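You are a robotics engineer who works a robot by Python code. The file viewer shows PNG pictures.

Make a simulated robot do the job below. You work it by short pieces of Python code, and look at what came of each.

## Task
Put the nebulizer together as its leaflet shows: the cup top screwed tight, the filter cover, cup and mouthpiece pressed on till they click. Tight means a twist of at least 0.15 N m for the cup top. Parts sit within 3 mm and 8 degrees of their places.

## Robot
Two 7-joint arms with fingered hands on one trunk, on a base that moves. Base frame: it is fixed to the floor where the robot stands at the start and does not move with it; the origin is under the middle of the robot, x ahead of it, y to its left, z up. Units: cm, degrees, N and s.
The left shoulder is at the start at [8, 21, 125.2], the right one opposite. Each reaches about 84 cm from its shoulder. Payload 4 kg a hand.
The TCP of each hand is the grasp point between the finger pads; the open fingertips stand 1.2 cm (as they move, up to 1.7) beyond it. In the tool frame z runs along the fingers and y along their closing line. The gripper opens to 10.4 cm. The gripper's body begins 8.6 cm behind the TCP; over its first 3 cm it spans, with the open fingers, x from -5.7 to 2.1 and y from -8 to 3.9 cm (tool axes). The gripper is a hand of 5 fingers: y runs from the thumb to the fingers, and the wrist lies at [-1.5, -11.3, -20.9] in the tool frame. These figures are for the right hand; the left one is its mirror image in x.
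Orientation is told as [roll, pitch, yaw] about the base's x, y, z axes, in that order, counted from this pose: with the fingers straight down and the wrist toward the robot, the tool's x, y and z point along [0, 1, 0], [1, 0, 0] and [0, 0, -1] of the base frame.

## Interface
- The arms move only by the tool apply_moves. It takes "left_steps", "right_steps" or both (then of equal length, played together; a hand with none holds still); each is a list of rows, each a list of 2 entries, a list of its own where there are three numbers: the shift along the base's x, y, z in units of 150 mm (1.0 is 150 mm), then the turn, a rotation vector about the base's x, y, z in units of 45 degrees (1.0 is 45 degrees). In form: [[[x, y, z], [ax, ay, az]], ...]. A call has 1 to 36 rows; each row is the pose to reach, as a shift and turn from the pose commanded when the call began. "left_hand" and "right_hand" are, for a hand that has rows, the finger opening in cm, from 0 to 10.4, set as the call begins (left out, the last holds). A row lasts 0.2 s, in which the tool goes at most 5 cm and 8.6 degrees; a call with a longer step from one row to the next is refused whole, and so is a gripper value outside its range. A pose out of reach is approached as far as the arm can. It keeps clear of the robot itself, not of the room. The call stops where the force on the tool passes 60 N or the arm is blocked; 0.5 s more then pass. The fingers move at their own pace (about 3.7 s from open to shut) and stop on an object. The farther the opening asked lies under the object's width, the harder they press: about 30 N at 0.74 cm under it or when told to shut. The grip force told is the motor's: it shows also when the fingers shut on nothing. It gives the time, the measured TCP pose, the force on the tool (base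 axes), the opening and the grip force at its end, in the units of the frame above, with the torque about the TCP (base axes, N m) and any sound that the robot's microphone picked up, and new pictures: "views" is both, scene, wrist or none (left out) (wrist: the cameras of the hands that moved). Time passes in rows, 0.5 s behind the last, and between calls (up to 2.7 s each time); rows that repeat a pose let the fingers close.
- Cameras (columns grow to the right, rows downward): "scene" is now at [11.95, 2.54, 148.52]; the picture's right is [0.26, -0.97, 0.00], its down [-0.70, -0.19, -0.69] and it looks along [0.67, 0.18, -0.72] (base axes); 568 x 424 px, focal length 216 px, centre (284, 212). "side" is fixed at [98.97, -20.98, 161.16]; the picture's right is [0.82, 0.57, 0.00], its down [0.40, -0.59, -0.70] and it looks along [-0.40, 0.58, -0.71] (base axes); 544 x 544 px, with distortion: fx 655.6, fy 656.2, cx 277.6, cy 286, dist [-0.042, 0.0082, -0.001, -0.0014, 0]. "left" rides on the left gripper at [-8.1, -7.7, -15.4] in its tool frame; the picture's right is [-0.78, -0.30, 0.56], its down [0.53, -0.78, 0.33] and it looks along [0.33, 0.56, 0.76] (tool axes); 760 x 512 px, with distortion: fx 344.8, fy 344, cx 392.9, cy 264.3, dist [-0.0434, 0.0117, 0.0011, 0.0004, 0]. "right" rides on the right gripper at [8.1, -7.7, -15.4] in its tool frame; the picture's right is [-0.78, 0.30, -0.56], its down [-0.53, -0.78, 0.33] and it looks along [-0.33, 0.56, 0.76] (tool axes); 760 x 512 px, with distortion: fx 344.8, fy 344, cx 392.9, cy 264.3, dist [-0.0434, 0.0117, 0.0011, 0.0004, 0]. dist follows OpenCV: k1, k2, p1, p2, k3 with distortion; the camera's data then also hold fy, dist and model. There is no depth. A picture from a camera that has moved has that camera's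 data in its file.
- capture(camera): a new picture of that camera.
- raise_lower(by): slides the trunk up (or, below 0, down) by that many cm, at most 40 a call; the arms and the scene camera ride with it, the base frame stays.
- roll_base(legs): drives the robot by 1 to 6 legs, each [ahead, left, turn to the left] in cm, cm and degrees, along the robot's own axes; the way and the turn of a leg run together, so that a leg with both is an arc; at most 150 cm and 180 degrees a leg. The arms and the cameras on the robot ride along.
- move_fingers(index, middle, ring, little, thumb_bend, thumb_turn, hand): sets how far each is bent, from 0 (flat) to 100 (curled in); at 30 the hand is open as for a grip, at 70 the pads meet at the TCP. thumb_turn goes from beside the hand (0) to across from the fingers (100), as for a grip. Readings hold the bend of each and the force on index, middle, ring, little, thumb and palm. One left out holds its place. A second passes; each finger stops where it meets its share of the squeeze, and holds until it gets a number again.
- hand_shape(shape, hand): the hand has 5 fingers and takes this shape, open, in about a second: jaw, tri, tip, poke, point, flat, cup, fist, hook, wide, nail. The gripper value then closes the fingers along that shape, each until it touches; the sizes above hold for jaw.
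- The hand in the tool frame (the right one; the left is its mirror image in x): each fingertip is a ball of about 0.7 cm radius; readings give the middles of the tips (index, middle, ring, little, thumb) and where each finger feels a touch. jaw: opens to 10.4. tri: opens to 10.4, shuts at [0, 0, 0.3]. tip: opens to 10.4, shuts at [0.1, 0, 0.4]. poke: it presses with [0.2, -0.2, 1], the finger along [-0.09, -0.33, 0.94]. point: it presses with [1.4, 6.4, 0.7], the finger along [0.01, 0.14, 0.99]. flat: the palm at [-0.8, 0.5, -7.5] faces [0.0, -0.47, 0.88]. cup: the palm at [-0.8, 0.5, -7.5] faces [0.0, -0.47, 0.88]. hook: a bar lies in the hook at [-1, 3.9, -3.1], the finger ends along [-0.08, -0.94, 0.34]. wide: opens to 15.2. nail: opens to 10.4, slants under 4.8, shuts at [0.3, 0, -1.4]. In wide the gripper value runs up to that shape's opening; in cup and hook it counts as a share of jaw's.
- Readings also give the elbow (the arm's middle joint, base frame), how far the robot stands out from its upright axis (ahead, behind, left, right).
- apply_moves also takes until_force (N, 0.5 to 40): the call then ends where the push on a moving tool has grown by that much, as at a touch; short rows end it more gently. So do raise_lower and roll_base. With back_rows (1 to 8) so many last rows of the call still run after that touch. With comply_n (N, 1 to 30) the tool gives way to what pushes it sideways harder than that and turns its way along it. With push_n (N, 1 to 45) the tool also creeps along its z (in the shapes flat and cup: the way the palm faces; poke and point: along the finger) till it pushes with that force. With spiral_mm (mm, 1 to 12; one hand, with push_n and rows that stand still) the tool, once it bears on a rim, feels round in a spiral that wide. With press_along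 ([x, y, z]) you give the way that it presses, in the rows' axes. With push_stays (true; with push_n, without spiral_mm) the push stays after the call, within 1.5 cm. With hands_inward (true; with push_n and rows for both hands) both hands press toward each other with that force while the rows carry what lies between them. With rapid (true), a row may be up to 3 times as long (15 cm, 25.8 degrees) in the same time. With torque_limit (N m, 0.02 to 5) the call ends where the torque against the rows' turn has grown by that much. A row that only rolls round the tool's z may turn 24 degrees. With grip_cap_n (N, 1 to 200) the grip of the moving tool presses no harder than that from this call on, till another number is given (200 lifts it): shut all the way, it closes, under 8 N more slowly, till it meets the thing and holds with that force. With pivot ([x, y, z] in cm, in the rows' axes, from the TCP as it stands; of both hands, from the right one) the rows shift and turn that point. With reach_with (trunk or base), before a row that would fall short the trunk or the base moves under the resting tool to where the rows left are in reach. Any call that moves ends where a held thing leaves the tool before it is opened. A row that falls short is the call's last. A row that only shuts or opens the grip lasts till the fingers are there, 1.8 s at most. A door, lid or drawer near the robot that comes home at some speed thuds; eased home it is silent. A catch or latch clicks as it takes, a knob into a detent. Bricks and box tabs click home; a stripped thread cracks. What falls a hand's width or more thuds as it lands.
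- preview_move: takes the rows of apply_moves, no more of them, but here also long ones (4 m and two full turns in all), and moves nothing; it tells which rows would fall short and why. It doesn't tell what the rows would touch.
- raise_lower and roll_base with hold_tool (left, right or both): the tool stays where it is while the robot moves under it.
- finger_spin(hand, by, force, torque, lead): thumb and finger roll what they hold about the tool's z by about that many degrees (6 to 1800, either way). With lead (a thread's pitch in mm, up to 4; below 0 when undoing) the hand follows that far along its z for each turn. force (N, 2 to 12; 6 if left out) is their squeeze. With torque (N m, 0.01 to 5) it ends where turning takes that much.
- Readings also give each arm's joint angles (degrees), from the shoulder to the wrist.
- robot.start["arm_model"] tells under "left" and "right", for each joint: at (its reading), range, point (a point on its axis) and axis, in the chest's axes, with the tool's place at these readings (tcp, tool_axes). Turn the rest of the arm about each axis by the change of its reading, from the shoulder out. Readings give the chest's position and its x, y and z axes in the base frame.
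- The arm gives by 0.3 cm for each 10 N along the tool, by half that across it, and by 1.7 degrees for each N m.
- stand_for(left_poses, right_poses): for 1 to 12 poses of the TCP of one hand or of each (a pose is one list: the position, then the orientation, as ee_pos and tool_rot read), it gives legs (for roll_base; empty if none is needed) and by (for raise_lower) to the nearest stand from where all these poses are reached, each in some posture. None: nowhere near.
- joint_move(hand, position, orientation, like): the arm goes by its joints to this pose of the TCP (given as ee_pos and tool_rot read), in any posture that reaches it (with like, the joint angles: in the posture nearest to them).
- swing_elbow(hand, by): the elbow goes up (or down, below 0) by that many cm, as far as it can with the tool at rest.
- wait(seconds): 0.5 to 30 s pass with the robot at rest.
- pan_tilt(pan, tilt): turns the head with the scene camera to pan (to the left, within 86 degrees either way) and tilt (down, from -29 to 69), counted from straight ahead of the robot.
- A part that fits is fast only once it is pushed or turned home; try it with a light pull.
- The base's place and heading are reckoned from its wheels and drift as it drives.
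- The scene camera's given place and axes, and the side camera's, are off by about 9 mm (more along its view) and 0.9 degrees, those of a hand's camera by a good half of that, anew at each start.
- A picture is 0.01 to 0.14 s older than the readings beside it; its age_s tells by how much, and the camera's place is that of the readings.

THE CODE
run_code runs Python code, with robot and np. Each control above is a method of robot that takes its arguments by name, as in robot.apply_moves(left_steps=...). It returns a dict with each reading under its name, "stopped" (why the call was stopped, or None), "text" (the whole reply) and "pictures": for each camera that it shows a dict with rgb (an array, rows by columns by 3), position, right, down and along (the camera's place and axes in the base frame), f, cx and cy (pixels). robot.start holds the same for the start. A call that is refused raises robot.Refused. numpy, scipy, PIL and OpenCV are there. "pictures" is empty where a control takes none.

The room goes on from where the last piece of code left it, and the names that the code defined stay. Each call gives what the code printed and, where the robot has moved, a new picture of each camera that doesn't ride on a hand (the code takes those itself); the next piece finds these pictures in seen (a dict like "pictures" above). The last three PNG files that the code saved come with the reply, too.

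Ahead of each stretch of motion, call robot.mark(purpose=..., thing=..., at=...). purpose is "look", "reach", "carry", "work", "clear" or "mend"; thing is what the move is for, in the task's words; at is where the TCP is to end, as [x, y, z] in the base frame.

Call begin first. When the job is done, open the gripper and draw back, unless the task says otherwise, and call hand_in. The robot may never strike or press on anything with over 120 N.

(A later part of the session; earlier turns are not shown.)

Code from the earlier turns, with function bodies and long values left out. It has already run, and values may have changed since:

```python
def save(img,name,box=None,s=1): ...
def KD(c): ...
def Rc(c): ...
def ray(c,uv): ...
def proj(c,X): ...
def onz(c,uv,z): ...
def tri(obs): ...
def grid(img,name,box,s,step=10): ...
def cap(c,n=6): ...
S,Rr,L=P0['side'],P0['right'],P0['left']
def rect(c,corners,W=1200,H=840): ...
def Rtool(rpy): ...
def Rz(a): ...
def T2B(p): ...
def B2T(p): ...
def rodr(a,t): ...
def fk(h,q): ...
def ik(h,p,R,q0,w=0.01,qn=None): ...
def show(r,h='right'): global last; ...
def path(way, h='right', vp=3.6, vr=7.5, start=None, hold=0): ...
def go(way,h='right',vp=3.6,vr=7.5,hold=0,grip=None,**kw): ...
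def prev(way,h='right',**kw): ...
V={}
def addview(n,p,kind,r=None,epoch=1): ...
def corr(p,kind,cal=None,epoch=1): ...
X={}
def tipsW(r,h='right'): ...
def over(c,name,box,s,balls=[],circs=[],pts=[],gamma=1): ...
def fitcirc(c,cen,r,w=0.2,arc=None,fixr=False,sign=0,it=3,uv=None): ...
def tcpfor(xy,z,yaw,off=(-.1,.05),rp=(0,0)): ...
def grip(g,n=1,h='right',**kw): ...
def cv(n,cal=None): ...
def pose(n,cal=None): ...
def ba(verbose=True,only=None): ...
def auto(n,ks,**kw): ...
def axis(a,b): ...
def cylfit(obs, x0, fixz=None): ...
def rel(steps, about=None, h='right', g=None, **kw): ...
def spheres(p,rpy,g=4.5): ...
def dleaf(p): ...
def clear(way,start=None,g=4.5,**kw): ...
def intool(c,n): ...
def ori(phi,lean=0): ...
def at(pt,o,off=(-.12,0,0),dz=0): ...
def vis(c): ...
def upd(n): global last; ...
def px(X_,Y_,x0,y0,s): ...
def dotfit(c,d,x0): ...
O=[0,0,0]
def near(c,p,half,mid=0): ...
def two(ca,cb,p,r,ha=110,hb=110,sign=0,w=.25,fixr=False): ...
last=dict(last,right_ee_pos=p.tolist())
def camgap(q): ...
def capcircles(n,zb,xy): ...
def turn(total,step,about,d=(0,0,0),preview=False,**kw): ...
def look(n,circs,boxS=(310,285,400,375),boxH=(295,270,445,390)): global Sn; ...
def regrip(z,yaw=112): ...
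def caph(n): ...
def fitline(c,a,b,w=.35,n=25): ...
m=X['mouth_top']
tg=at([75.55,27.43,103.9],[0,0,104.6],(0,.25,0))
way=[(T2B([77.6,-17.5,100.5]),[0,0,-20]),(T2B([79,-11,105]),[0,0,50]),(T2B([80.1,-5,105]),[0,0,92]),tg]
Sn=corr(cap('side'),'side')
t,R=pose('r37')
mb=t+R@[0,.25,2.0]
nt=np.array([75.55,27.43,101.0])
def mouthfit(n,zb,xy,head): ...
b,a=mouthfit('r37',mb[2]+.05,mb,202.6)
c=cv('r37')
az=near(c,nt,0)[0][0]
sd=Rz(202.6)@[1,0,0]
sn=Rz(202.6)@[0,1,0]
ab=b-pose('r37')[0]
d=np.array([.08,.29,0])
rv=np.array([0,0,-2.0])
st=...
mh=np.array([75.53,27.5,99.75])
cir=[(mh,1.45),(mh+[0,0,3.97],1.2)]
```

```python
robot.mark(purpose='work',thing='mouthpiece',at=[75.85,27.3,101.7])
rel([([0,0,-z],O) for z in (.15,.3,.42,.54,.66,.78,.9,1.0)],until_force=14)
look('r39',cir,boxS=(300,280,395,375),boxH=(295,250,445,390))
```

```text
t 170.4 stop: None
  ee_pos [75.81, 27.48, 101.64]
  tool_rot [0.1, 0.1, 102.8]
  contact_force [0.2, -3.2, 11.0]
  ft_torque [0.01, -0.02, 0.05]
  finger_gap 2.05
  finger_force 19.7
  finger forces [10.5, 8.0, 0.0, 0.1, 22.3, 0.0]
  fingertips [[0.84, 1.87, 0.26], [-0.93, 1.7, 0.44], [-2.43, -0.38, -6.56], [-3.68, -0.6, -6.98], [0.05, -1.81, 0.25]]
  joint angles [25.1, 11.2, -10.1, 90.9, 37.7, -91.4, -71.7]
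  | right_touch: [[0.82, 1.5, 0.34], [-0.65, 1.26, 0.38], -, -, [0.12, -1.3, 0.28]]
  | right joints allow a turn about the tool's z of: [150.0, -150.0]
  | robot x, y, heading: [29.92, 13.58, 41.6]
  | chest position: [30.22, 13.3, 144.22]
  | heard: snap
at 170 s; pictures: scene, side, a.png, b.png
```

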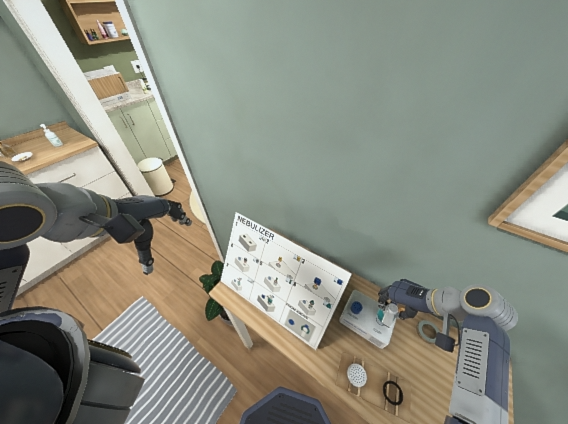

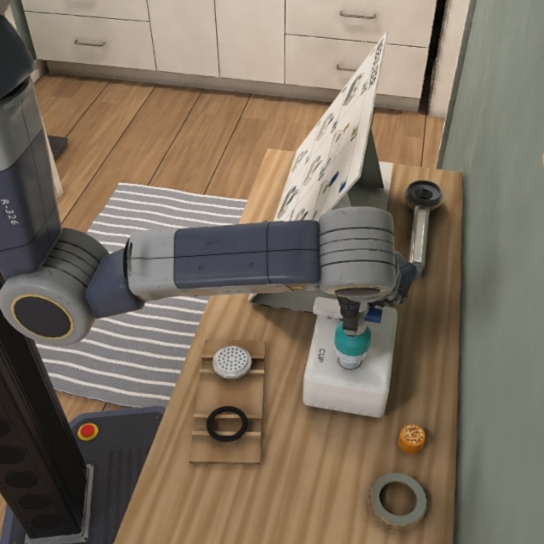

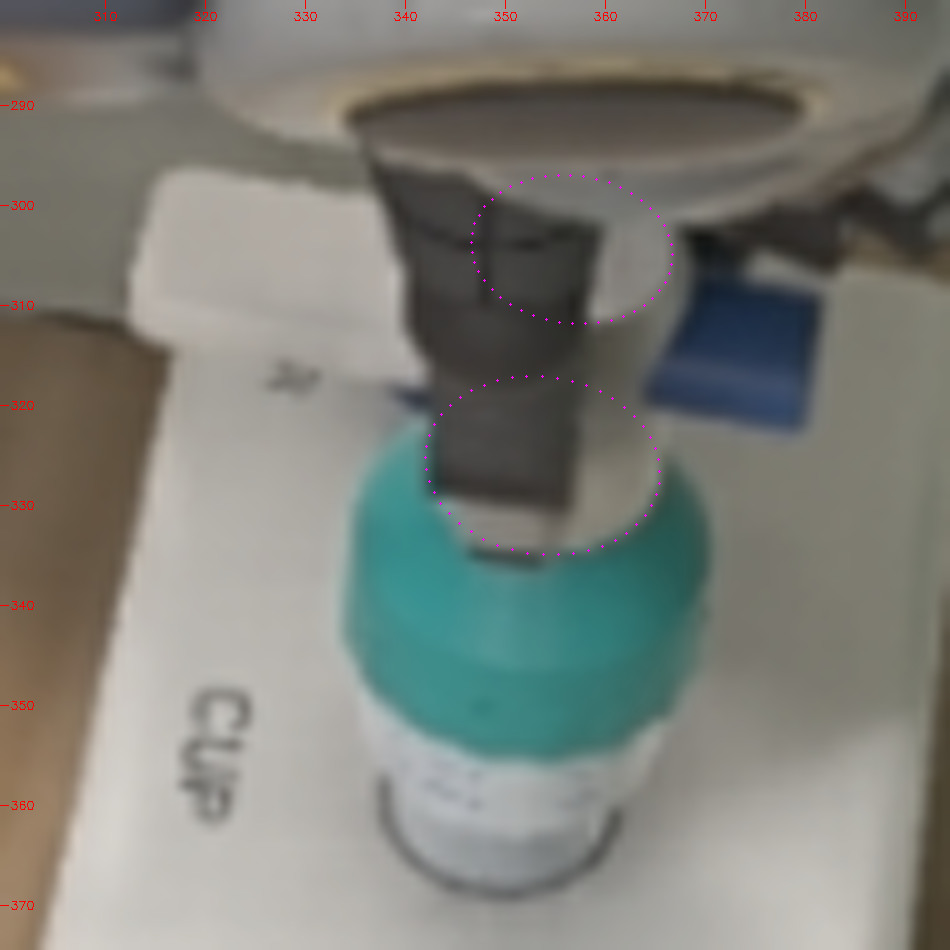

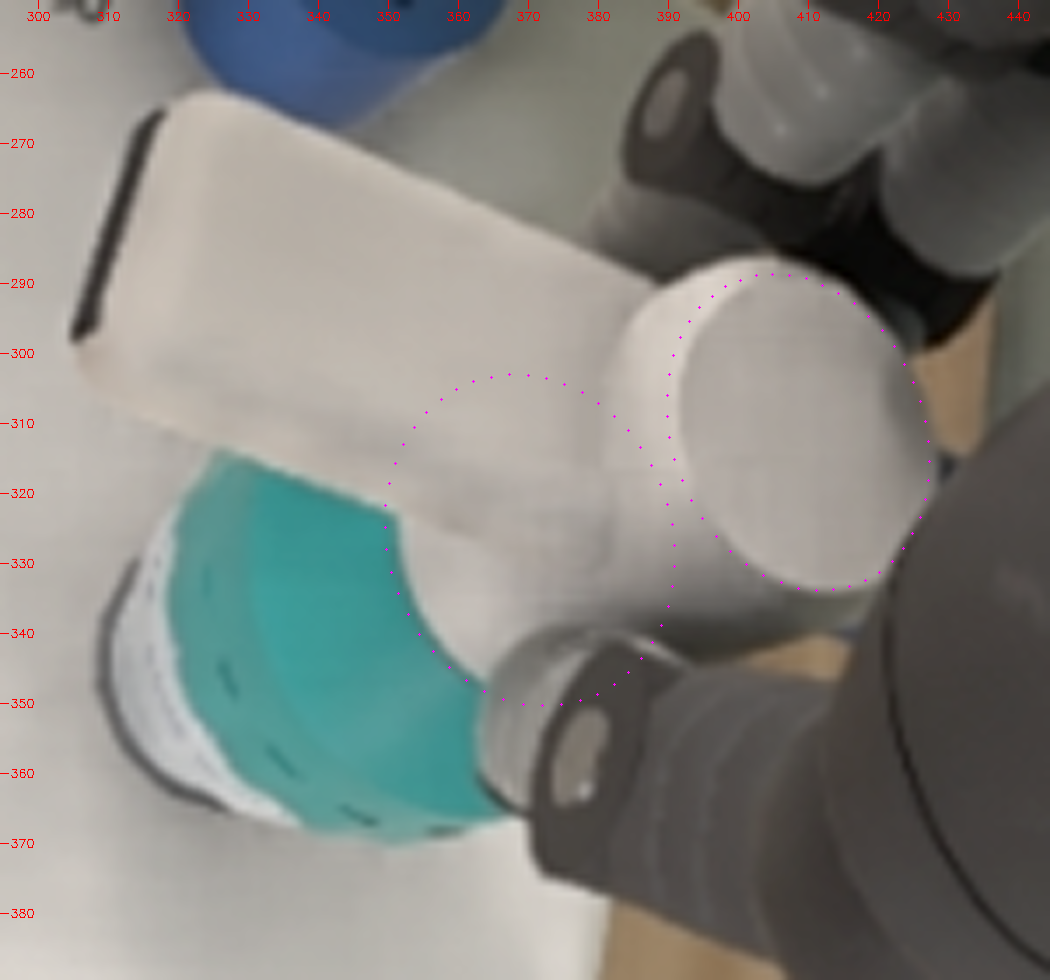

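```python
rel([([0,-.06,z],O) for z in (.25,.5,.65,.72,.72)])
addview('r40',cap('right'),'right',last)
mouthfit('r40',99.75,[75.6,27.55],202.6)
```

```text
t 171.5 stop: None
  ee_pos [75.89, 27.35, 101.73]
  tool_rot [0.4, 0.3, 102.8]
  contact_force [0.9, 0.2, -3.1]
  ft_torque [0.01, 0.0, -0.01]
  finger_gap 2.04
  finger_force 20.2
  finger forces [10.0, 7.8, 0.1, 0.0, 19.1, 0.0]
  fingertips [[0.84, 1.87, 0.26], [-0.93, 1.7, 0.44], [-2.43, -0.38, -6.56], [-3.68, -0.6, -6.98], [0.05, -1.81, 0.25]]
  joint angles [25.1, 11.1, -10.1, 91.5, 37.6, -92.1, -71.4]
  | right_touch: [[0.74, 1.51, 0.33], [-0.55, 1.37, 0.41], -, -, [0.14, -1.26, 0.24]]
  | right joints allow a turn about the tool's z of: [150.0, -150.0]
  | robot x, y, heading: [29.92, 13.58, 41.6]
  | chest position: [30.38, 13.51, 144.1]
r40 bottom [75.52 27.54 99.75] [0.3  0.27 1.98] 0.006 top [ 75.5   27.49 103.72] [ 0.36  0.21 -1.99] 1.19 0.007
[(np.float64(-158.48), array([ 73.12,  25.28, 102.02])), (np.float64(-158.46), array([ 72.26,  27.35, 102.92]))]
at 172 s; pictures: scene, side
```

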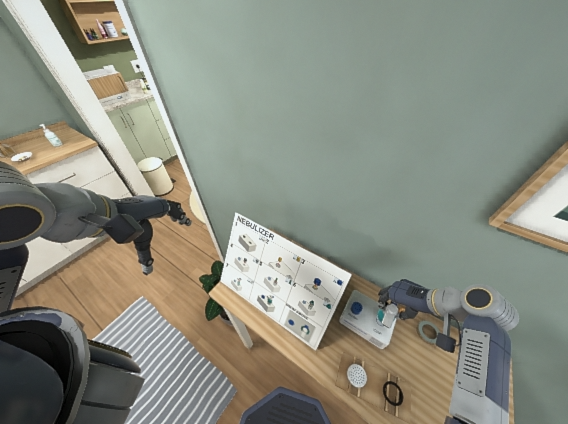

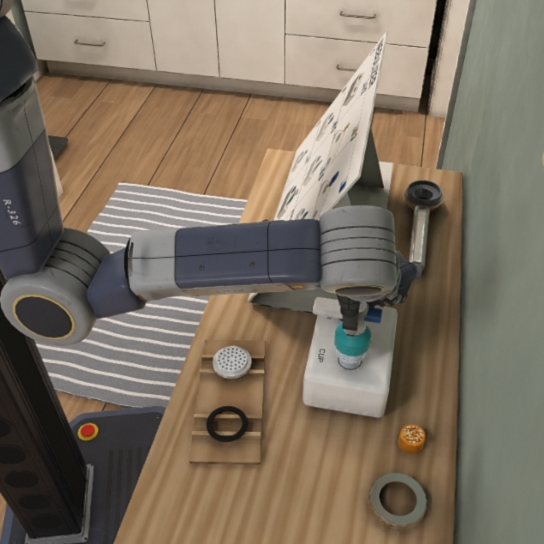

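```python
p=last['right_ee_pos'];end=T2B([68,-20,109])
way=[([p[0],p[1],105.8],[0,0,96]),(T2B([78,-9,108.5]),[0,0,72]),(end,[0,0,40])]
clear(way,g=7);prev(way)
robot.mark(purpose='clear',thing='mouthpiece',at=end.tolist())
rel([([0,0,-.1],O)]*3,g=7)
go(way,vp=2.2,vr=6)
addview('r41',cap('right'),'right',last);Sn=corr(cap('side'),'side')
save(Sn['rgb'],'a.png',(280,270,420,430),6)
save(V['r41']['p']['rgb'],'b.png',None,1.6)
save(np.hstack([S['rgb'][140:544,170:480],Sn['rgb'][140:544,170:480]]),'c.png',None,2)
```

```text
11 {'leaf': (np.float64(8.1), 'idx', 1), 'wall': (np.float64(9.6), 'curl', 0)}
11 every row is in reach
right fingertips at the last pose, as now bent (base frame): [[71.2, 9.5, 108.7], [72.2, 7.9, 108.6], [71.6, 5.4, 115.5], [72.2, 4.3, 116.0], [68.9, 6.5, 108.7]]
t 173.3 stop: None
  ee_pos [75.86, 27.39, 101.71]
  tool_rot [0.1, 0.2, 102.8]
  contact_force [0.4, -0.3, 0.5]
  ft_torque [-0.02, -0.02, 0.02]
  finger_gap 7.14
  finger_force 0.1
  finger forces [0.0, 0.0, 0.1, 0.0, 0.0, 0.0]
  fingertips [[0.9, 4.24, 0.33], [-0.87, 4.21, 0.38], [-2.54, -0.65, -5.61], [-3.7, -0.72, -6.25], [-0.04, -4.31, 0.3]]
  joint angles [25.0, 11.1, -10.1, 91.4, 37.7, -91.9, -71.4]
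  | right joints allow a turn about the tool's z of: [150.0, -150.0]
  | robot x, y, heading: [29.92, 13.58, 41.6]
  | chest position: [30.39, 13.54, 144.07]
t 176.8 stop: None
  ee_pos [70.46, 7.59, 109.14]
  tool_rot [0.1, -0.3, 40.0]
  contact_force [0.1, 0.1, -0.2]
  ft_torque [0.0, -0.04, 0.01]
  finger_gap 7.14
  finger_force 0.1
  finger forces [0.1, 0.0, 0.1, 0.1, 0.0, 0.0]
  fingertips [[0.9, 4.24, 0.33], [-0.87, 4.21, 0.38], [-2.48, -0.69, -5.55], [-3.64, -0.82, -6.15], [-0.04, -4.31, 0.3]]
  joint angles [41.8, -25.8, 12.1, 135.0, 33.3, -84.0, -46.2]
  | right joints allow a turn about the tool's z of: [0.0, -40.0]
  | robot x, y, heading: [29.92, 13.58, 41.6]
  | chest position: [30.31, 13.48, 144.02]
at 177 s; pictures: scene, side, a.png, b.png, c.png
```

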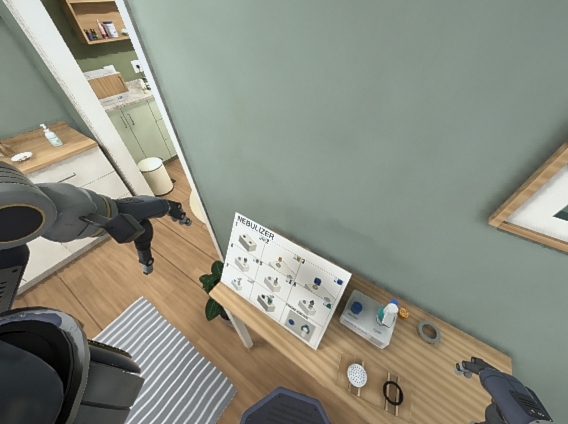

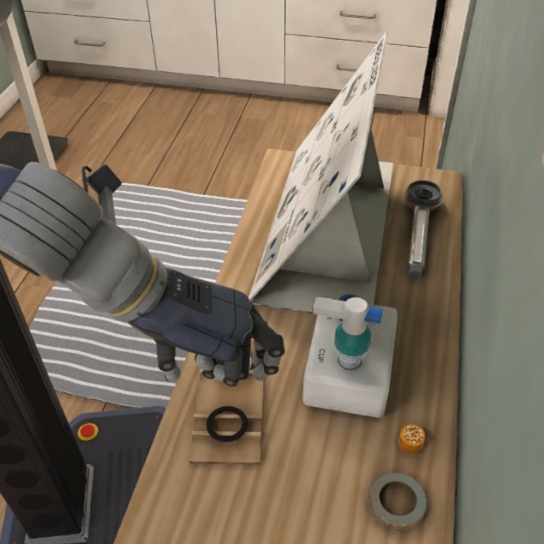

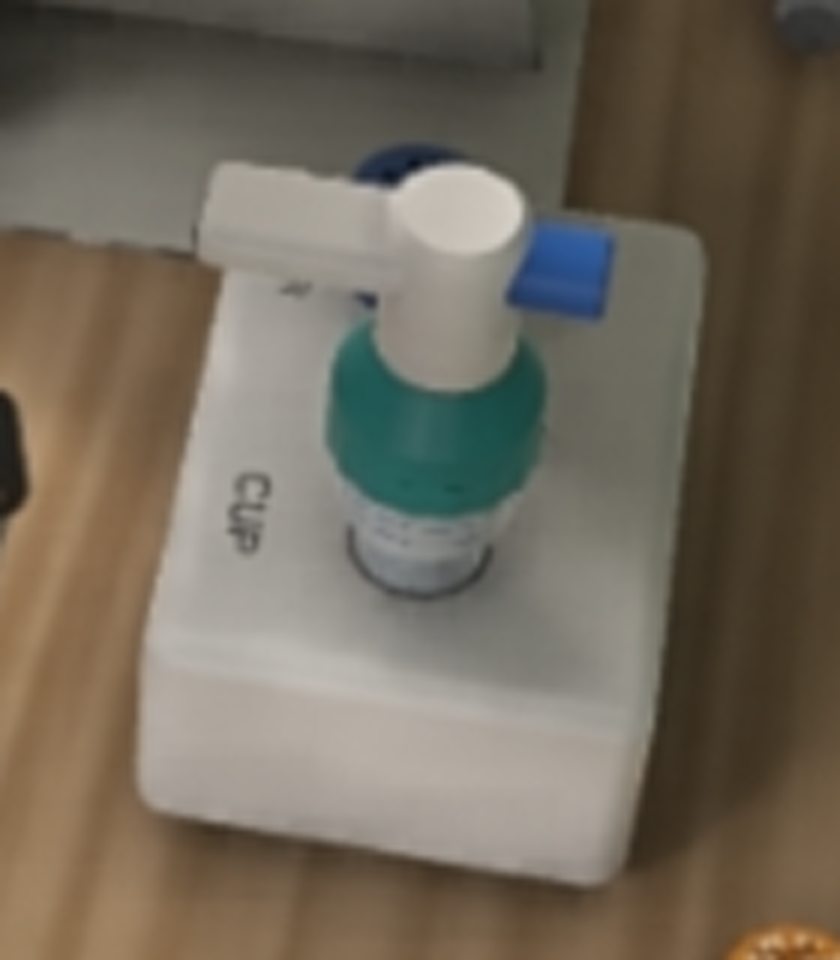

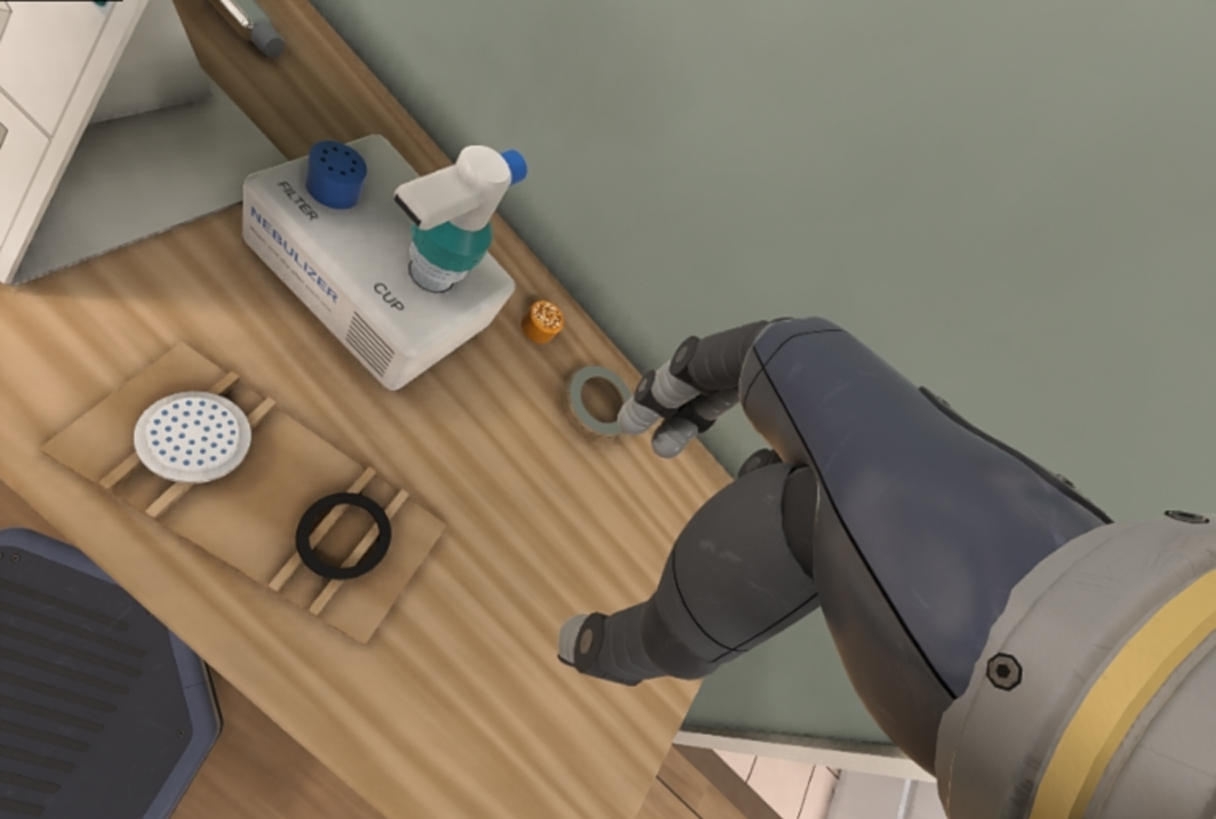

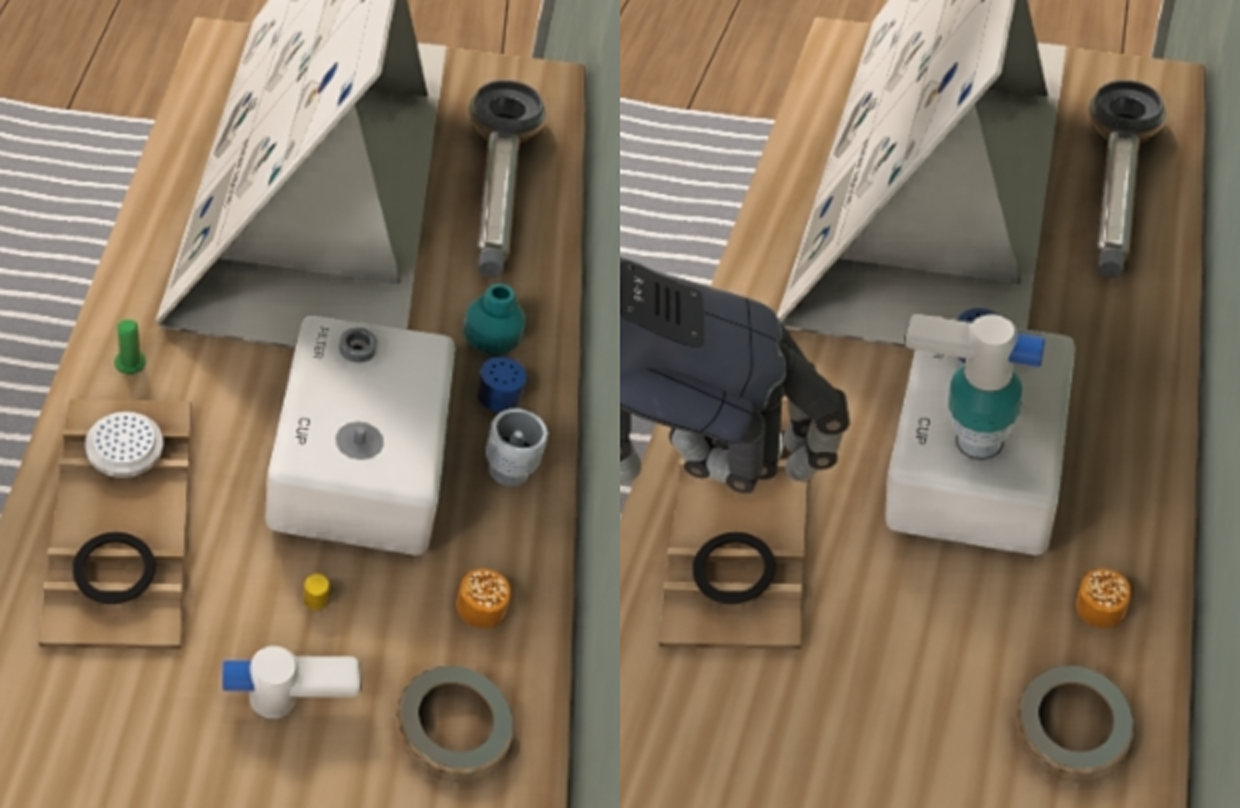

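Request:
hand_in()

```text
Handed in.
```

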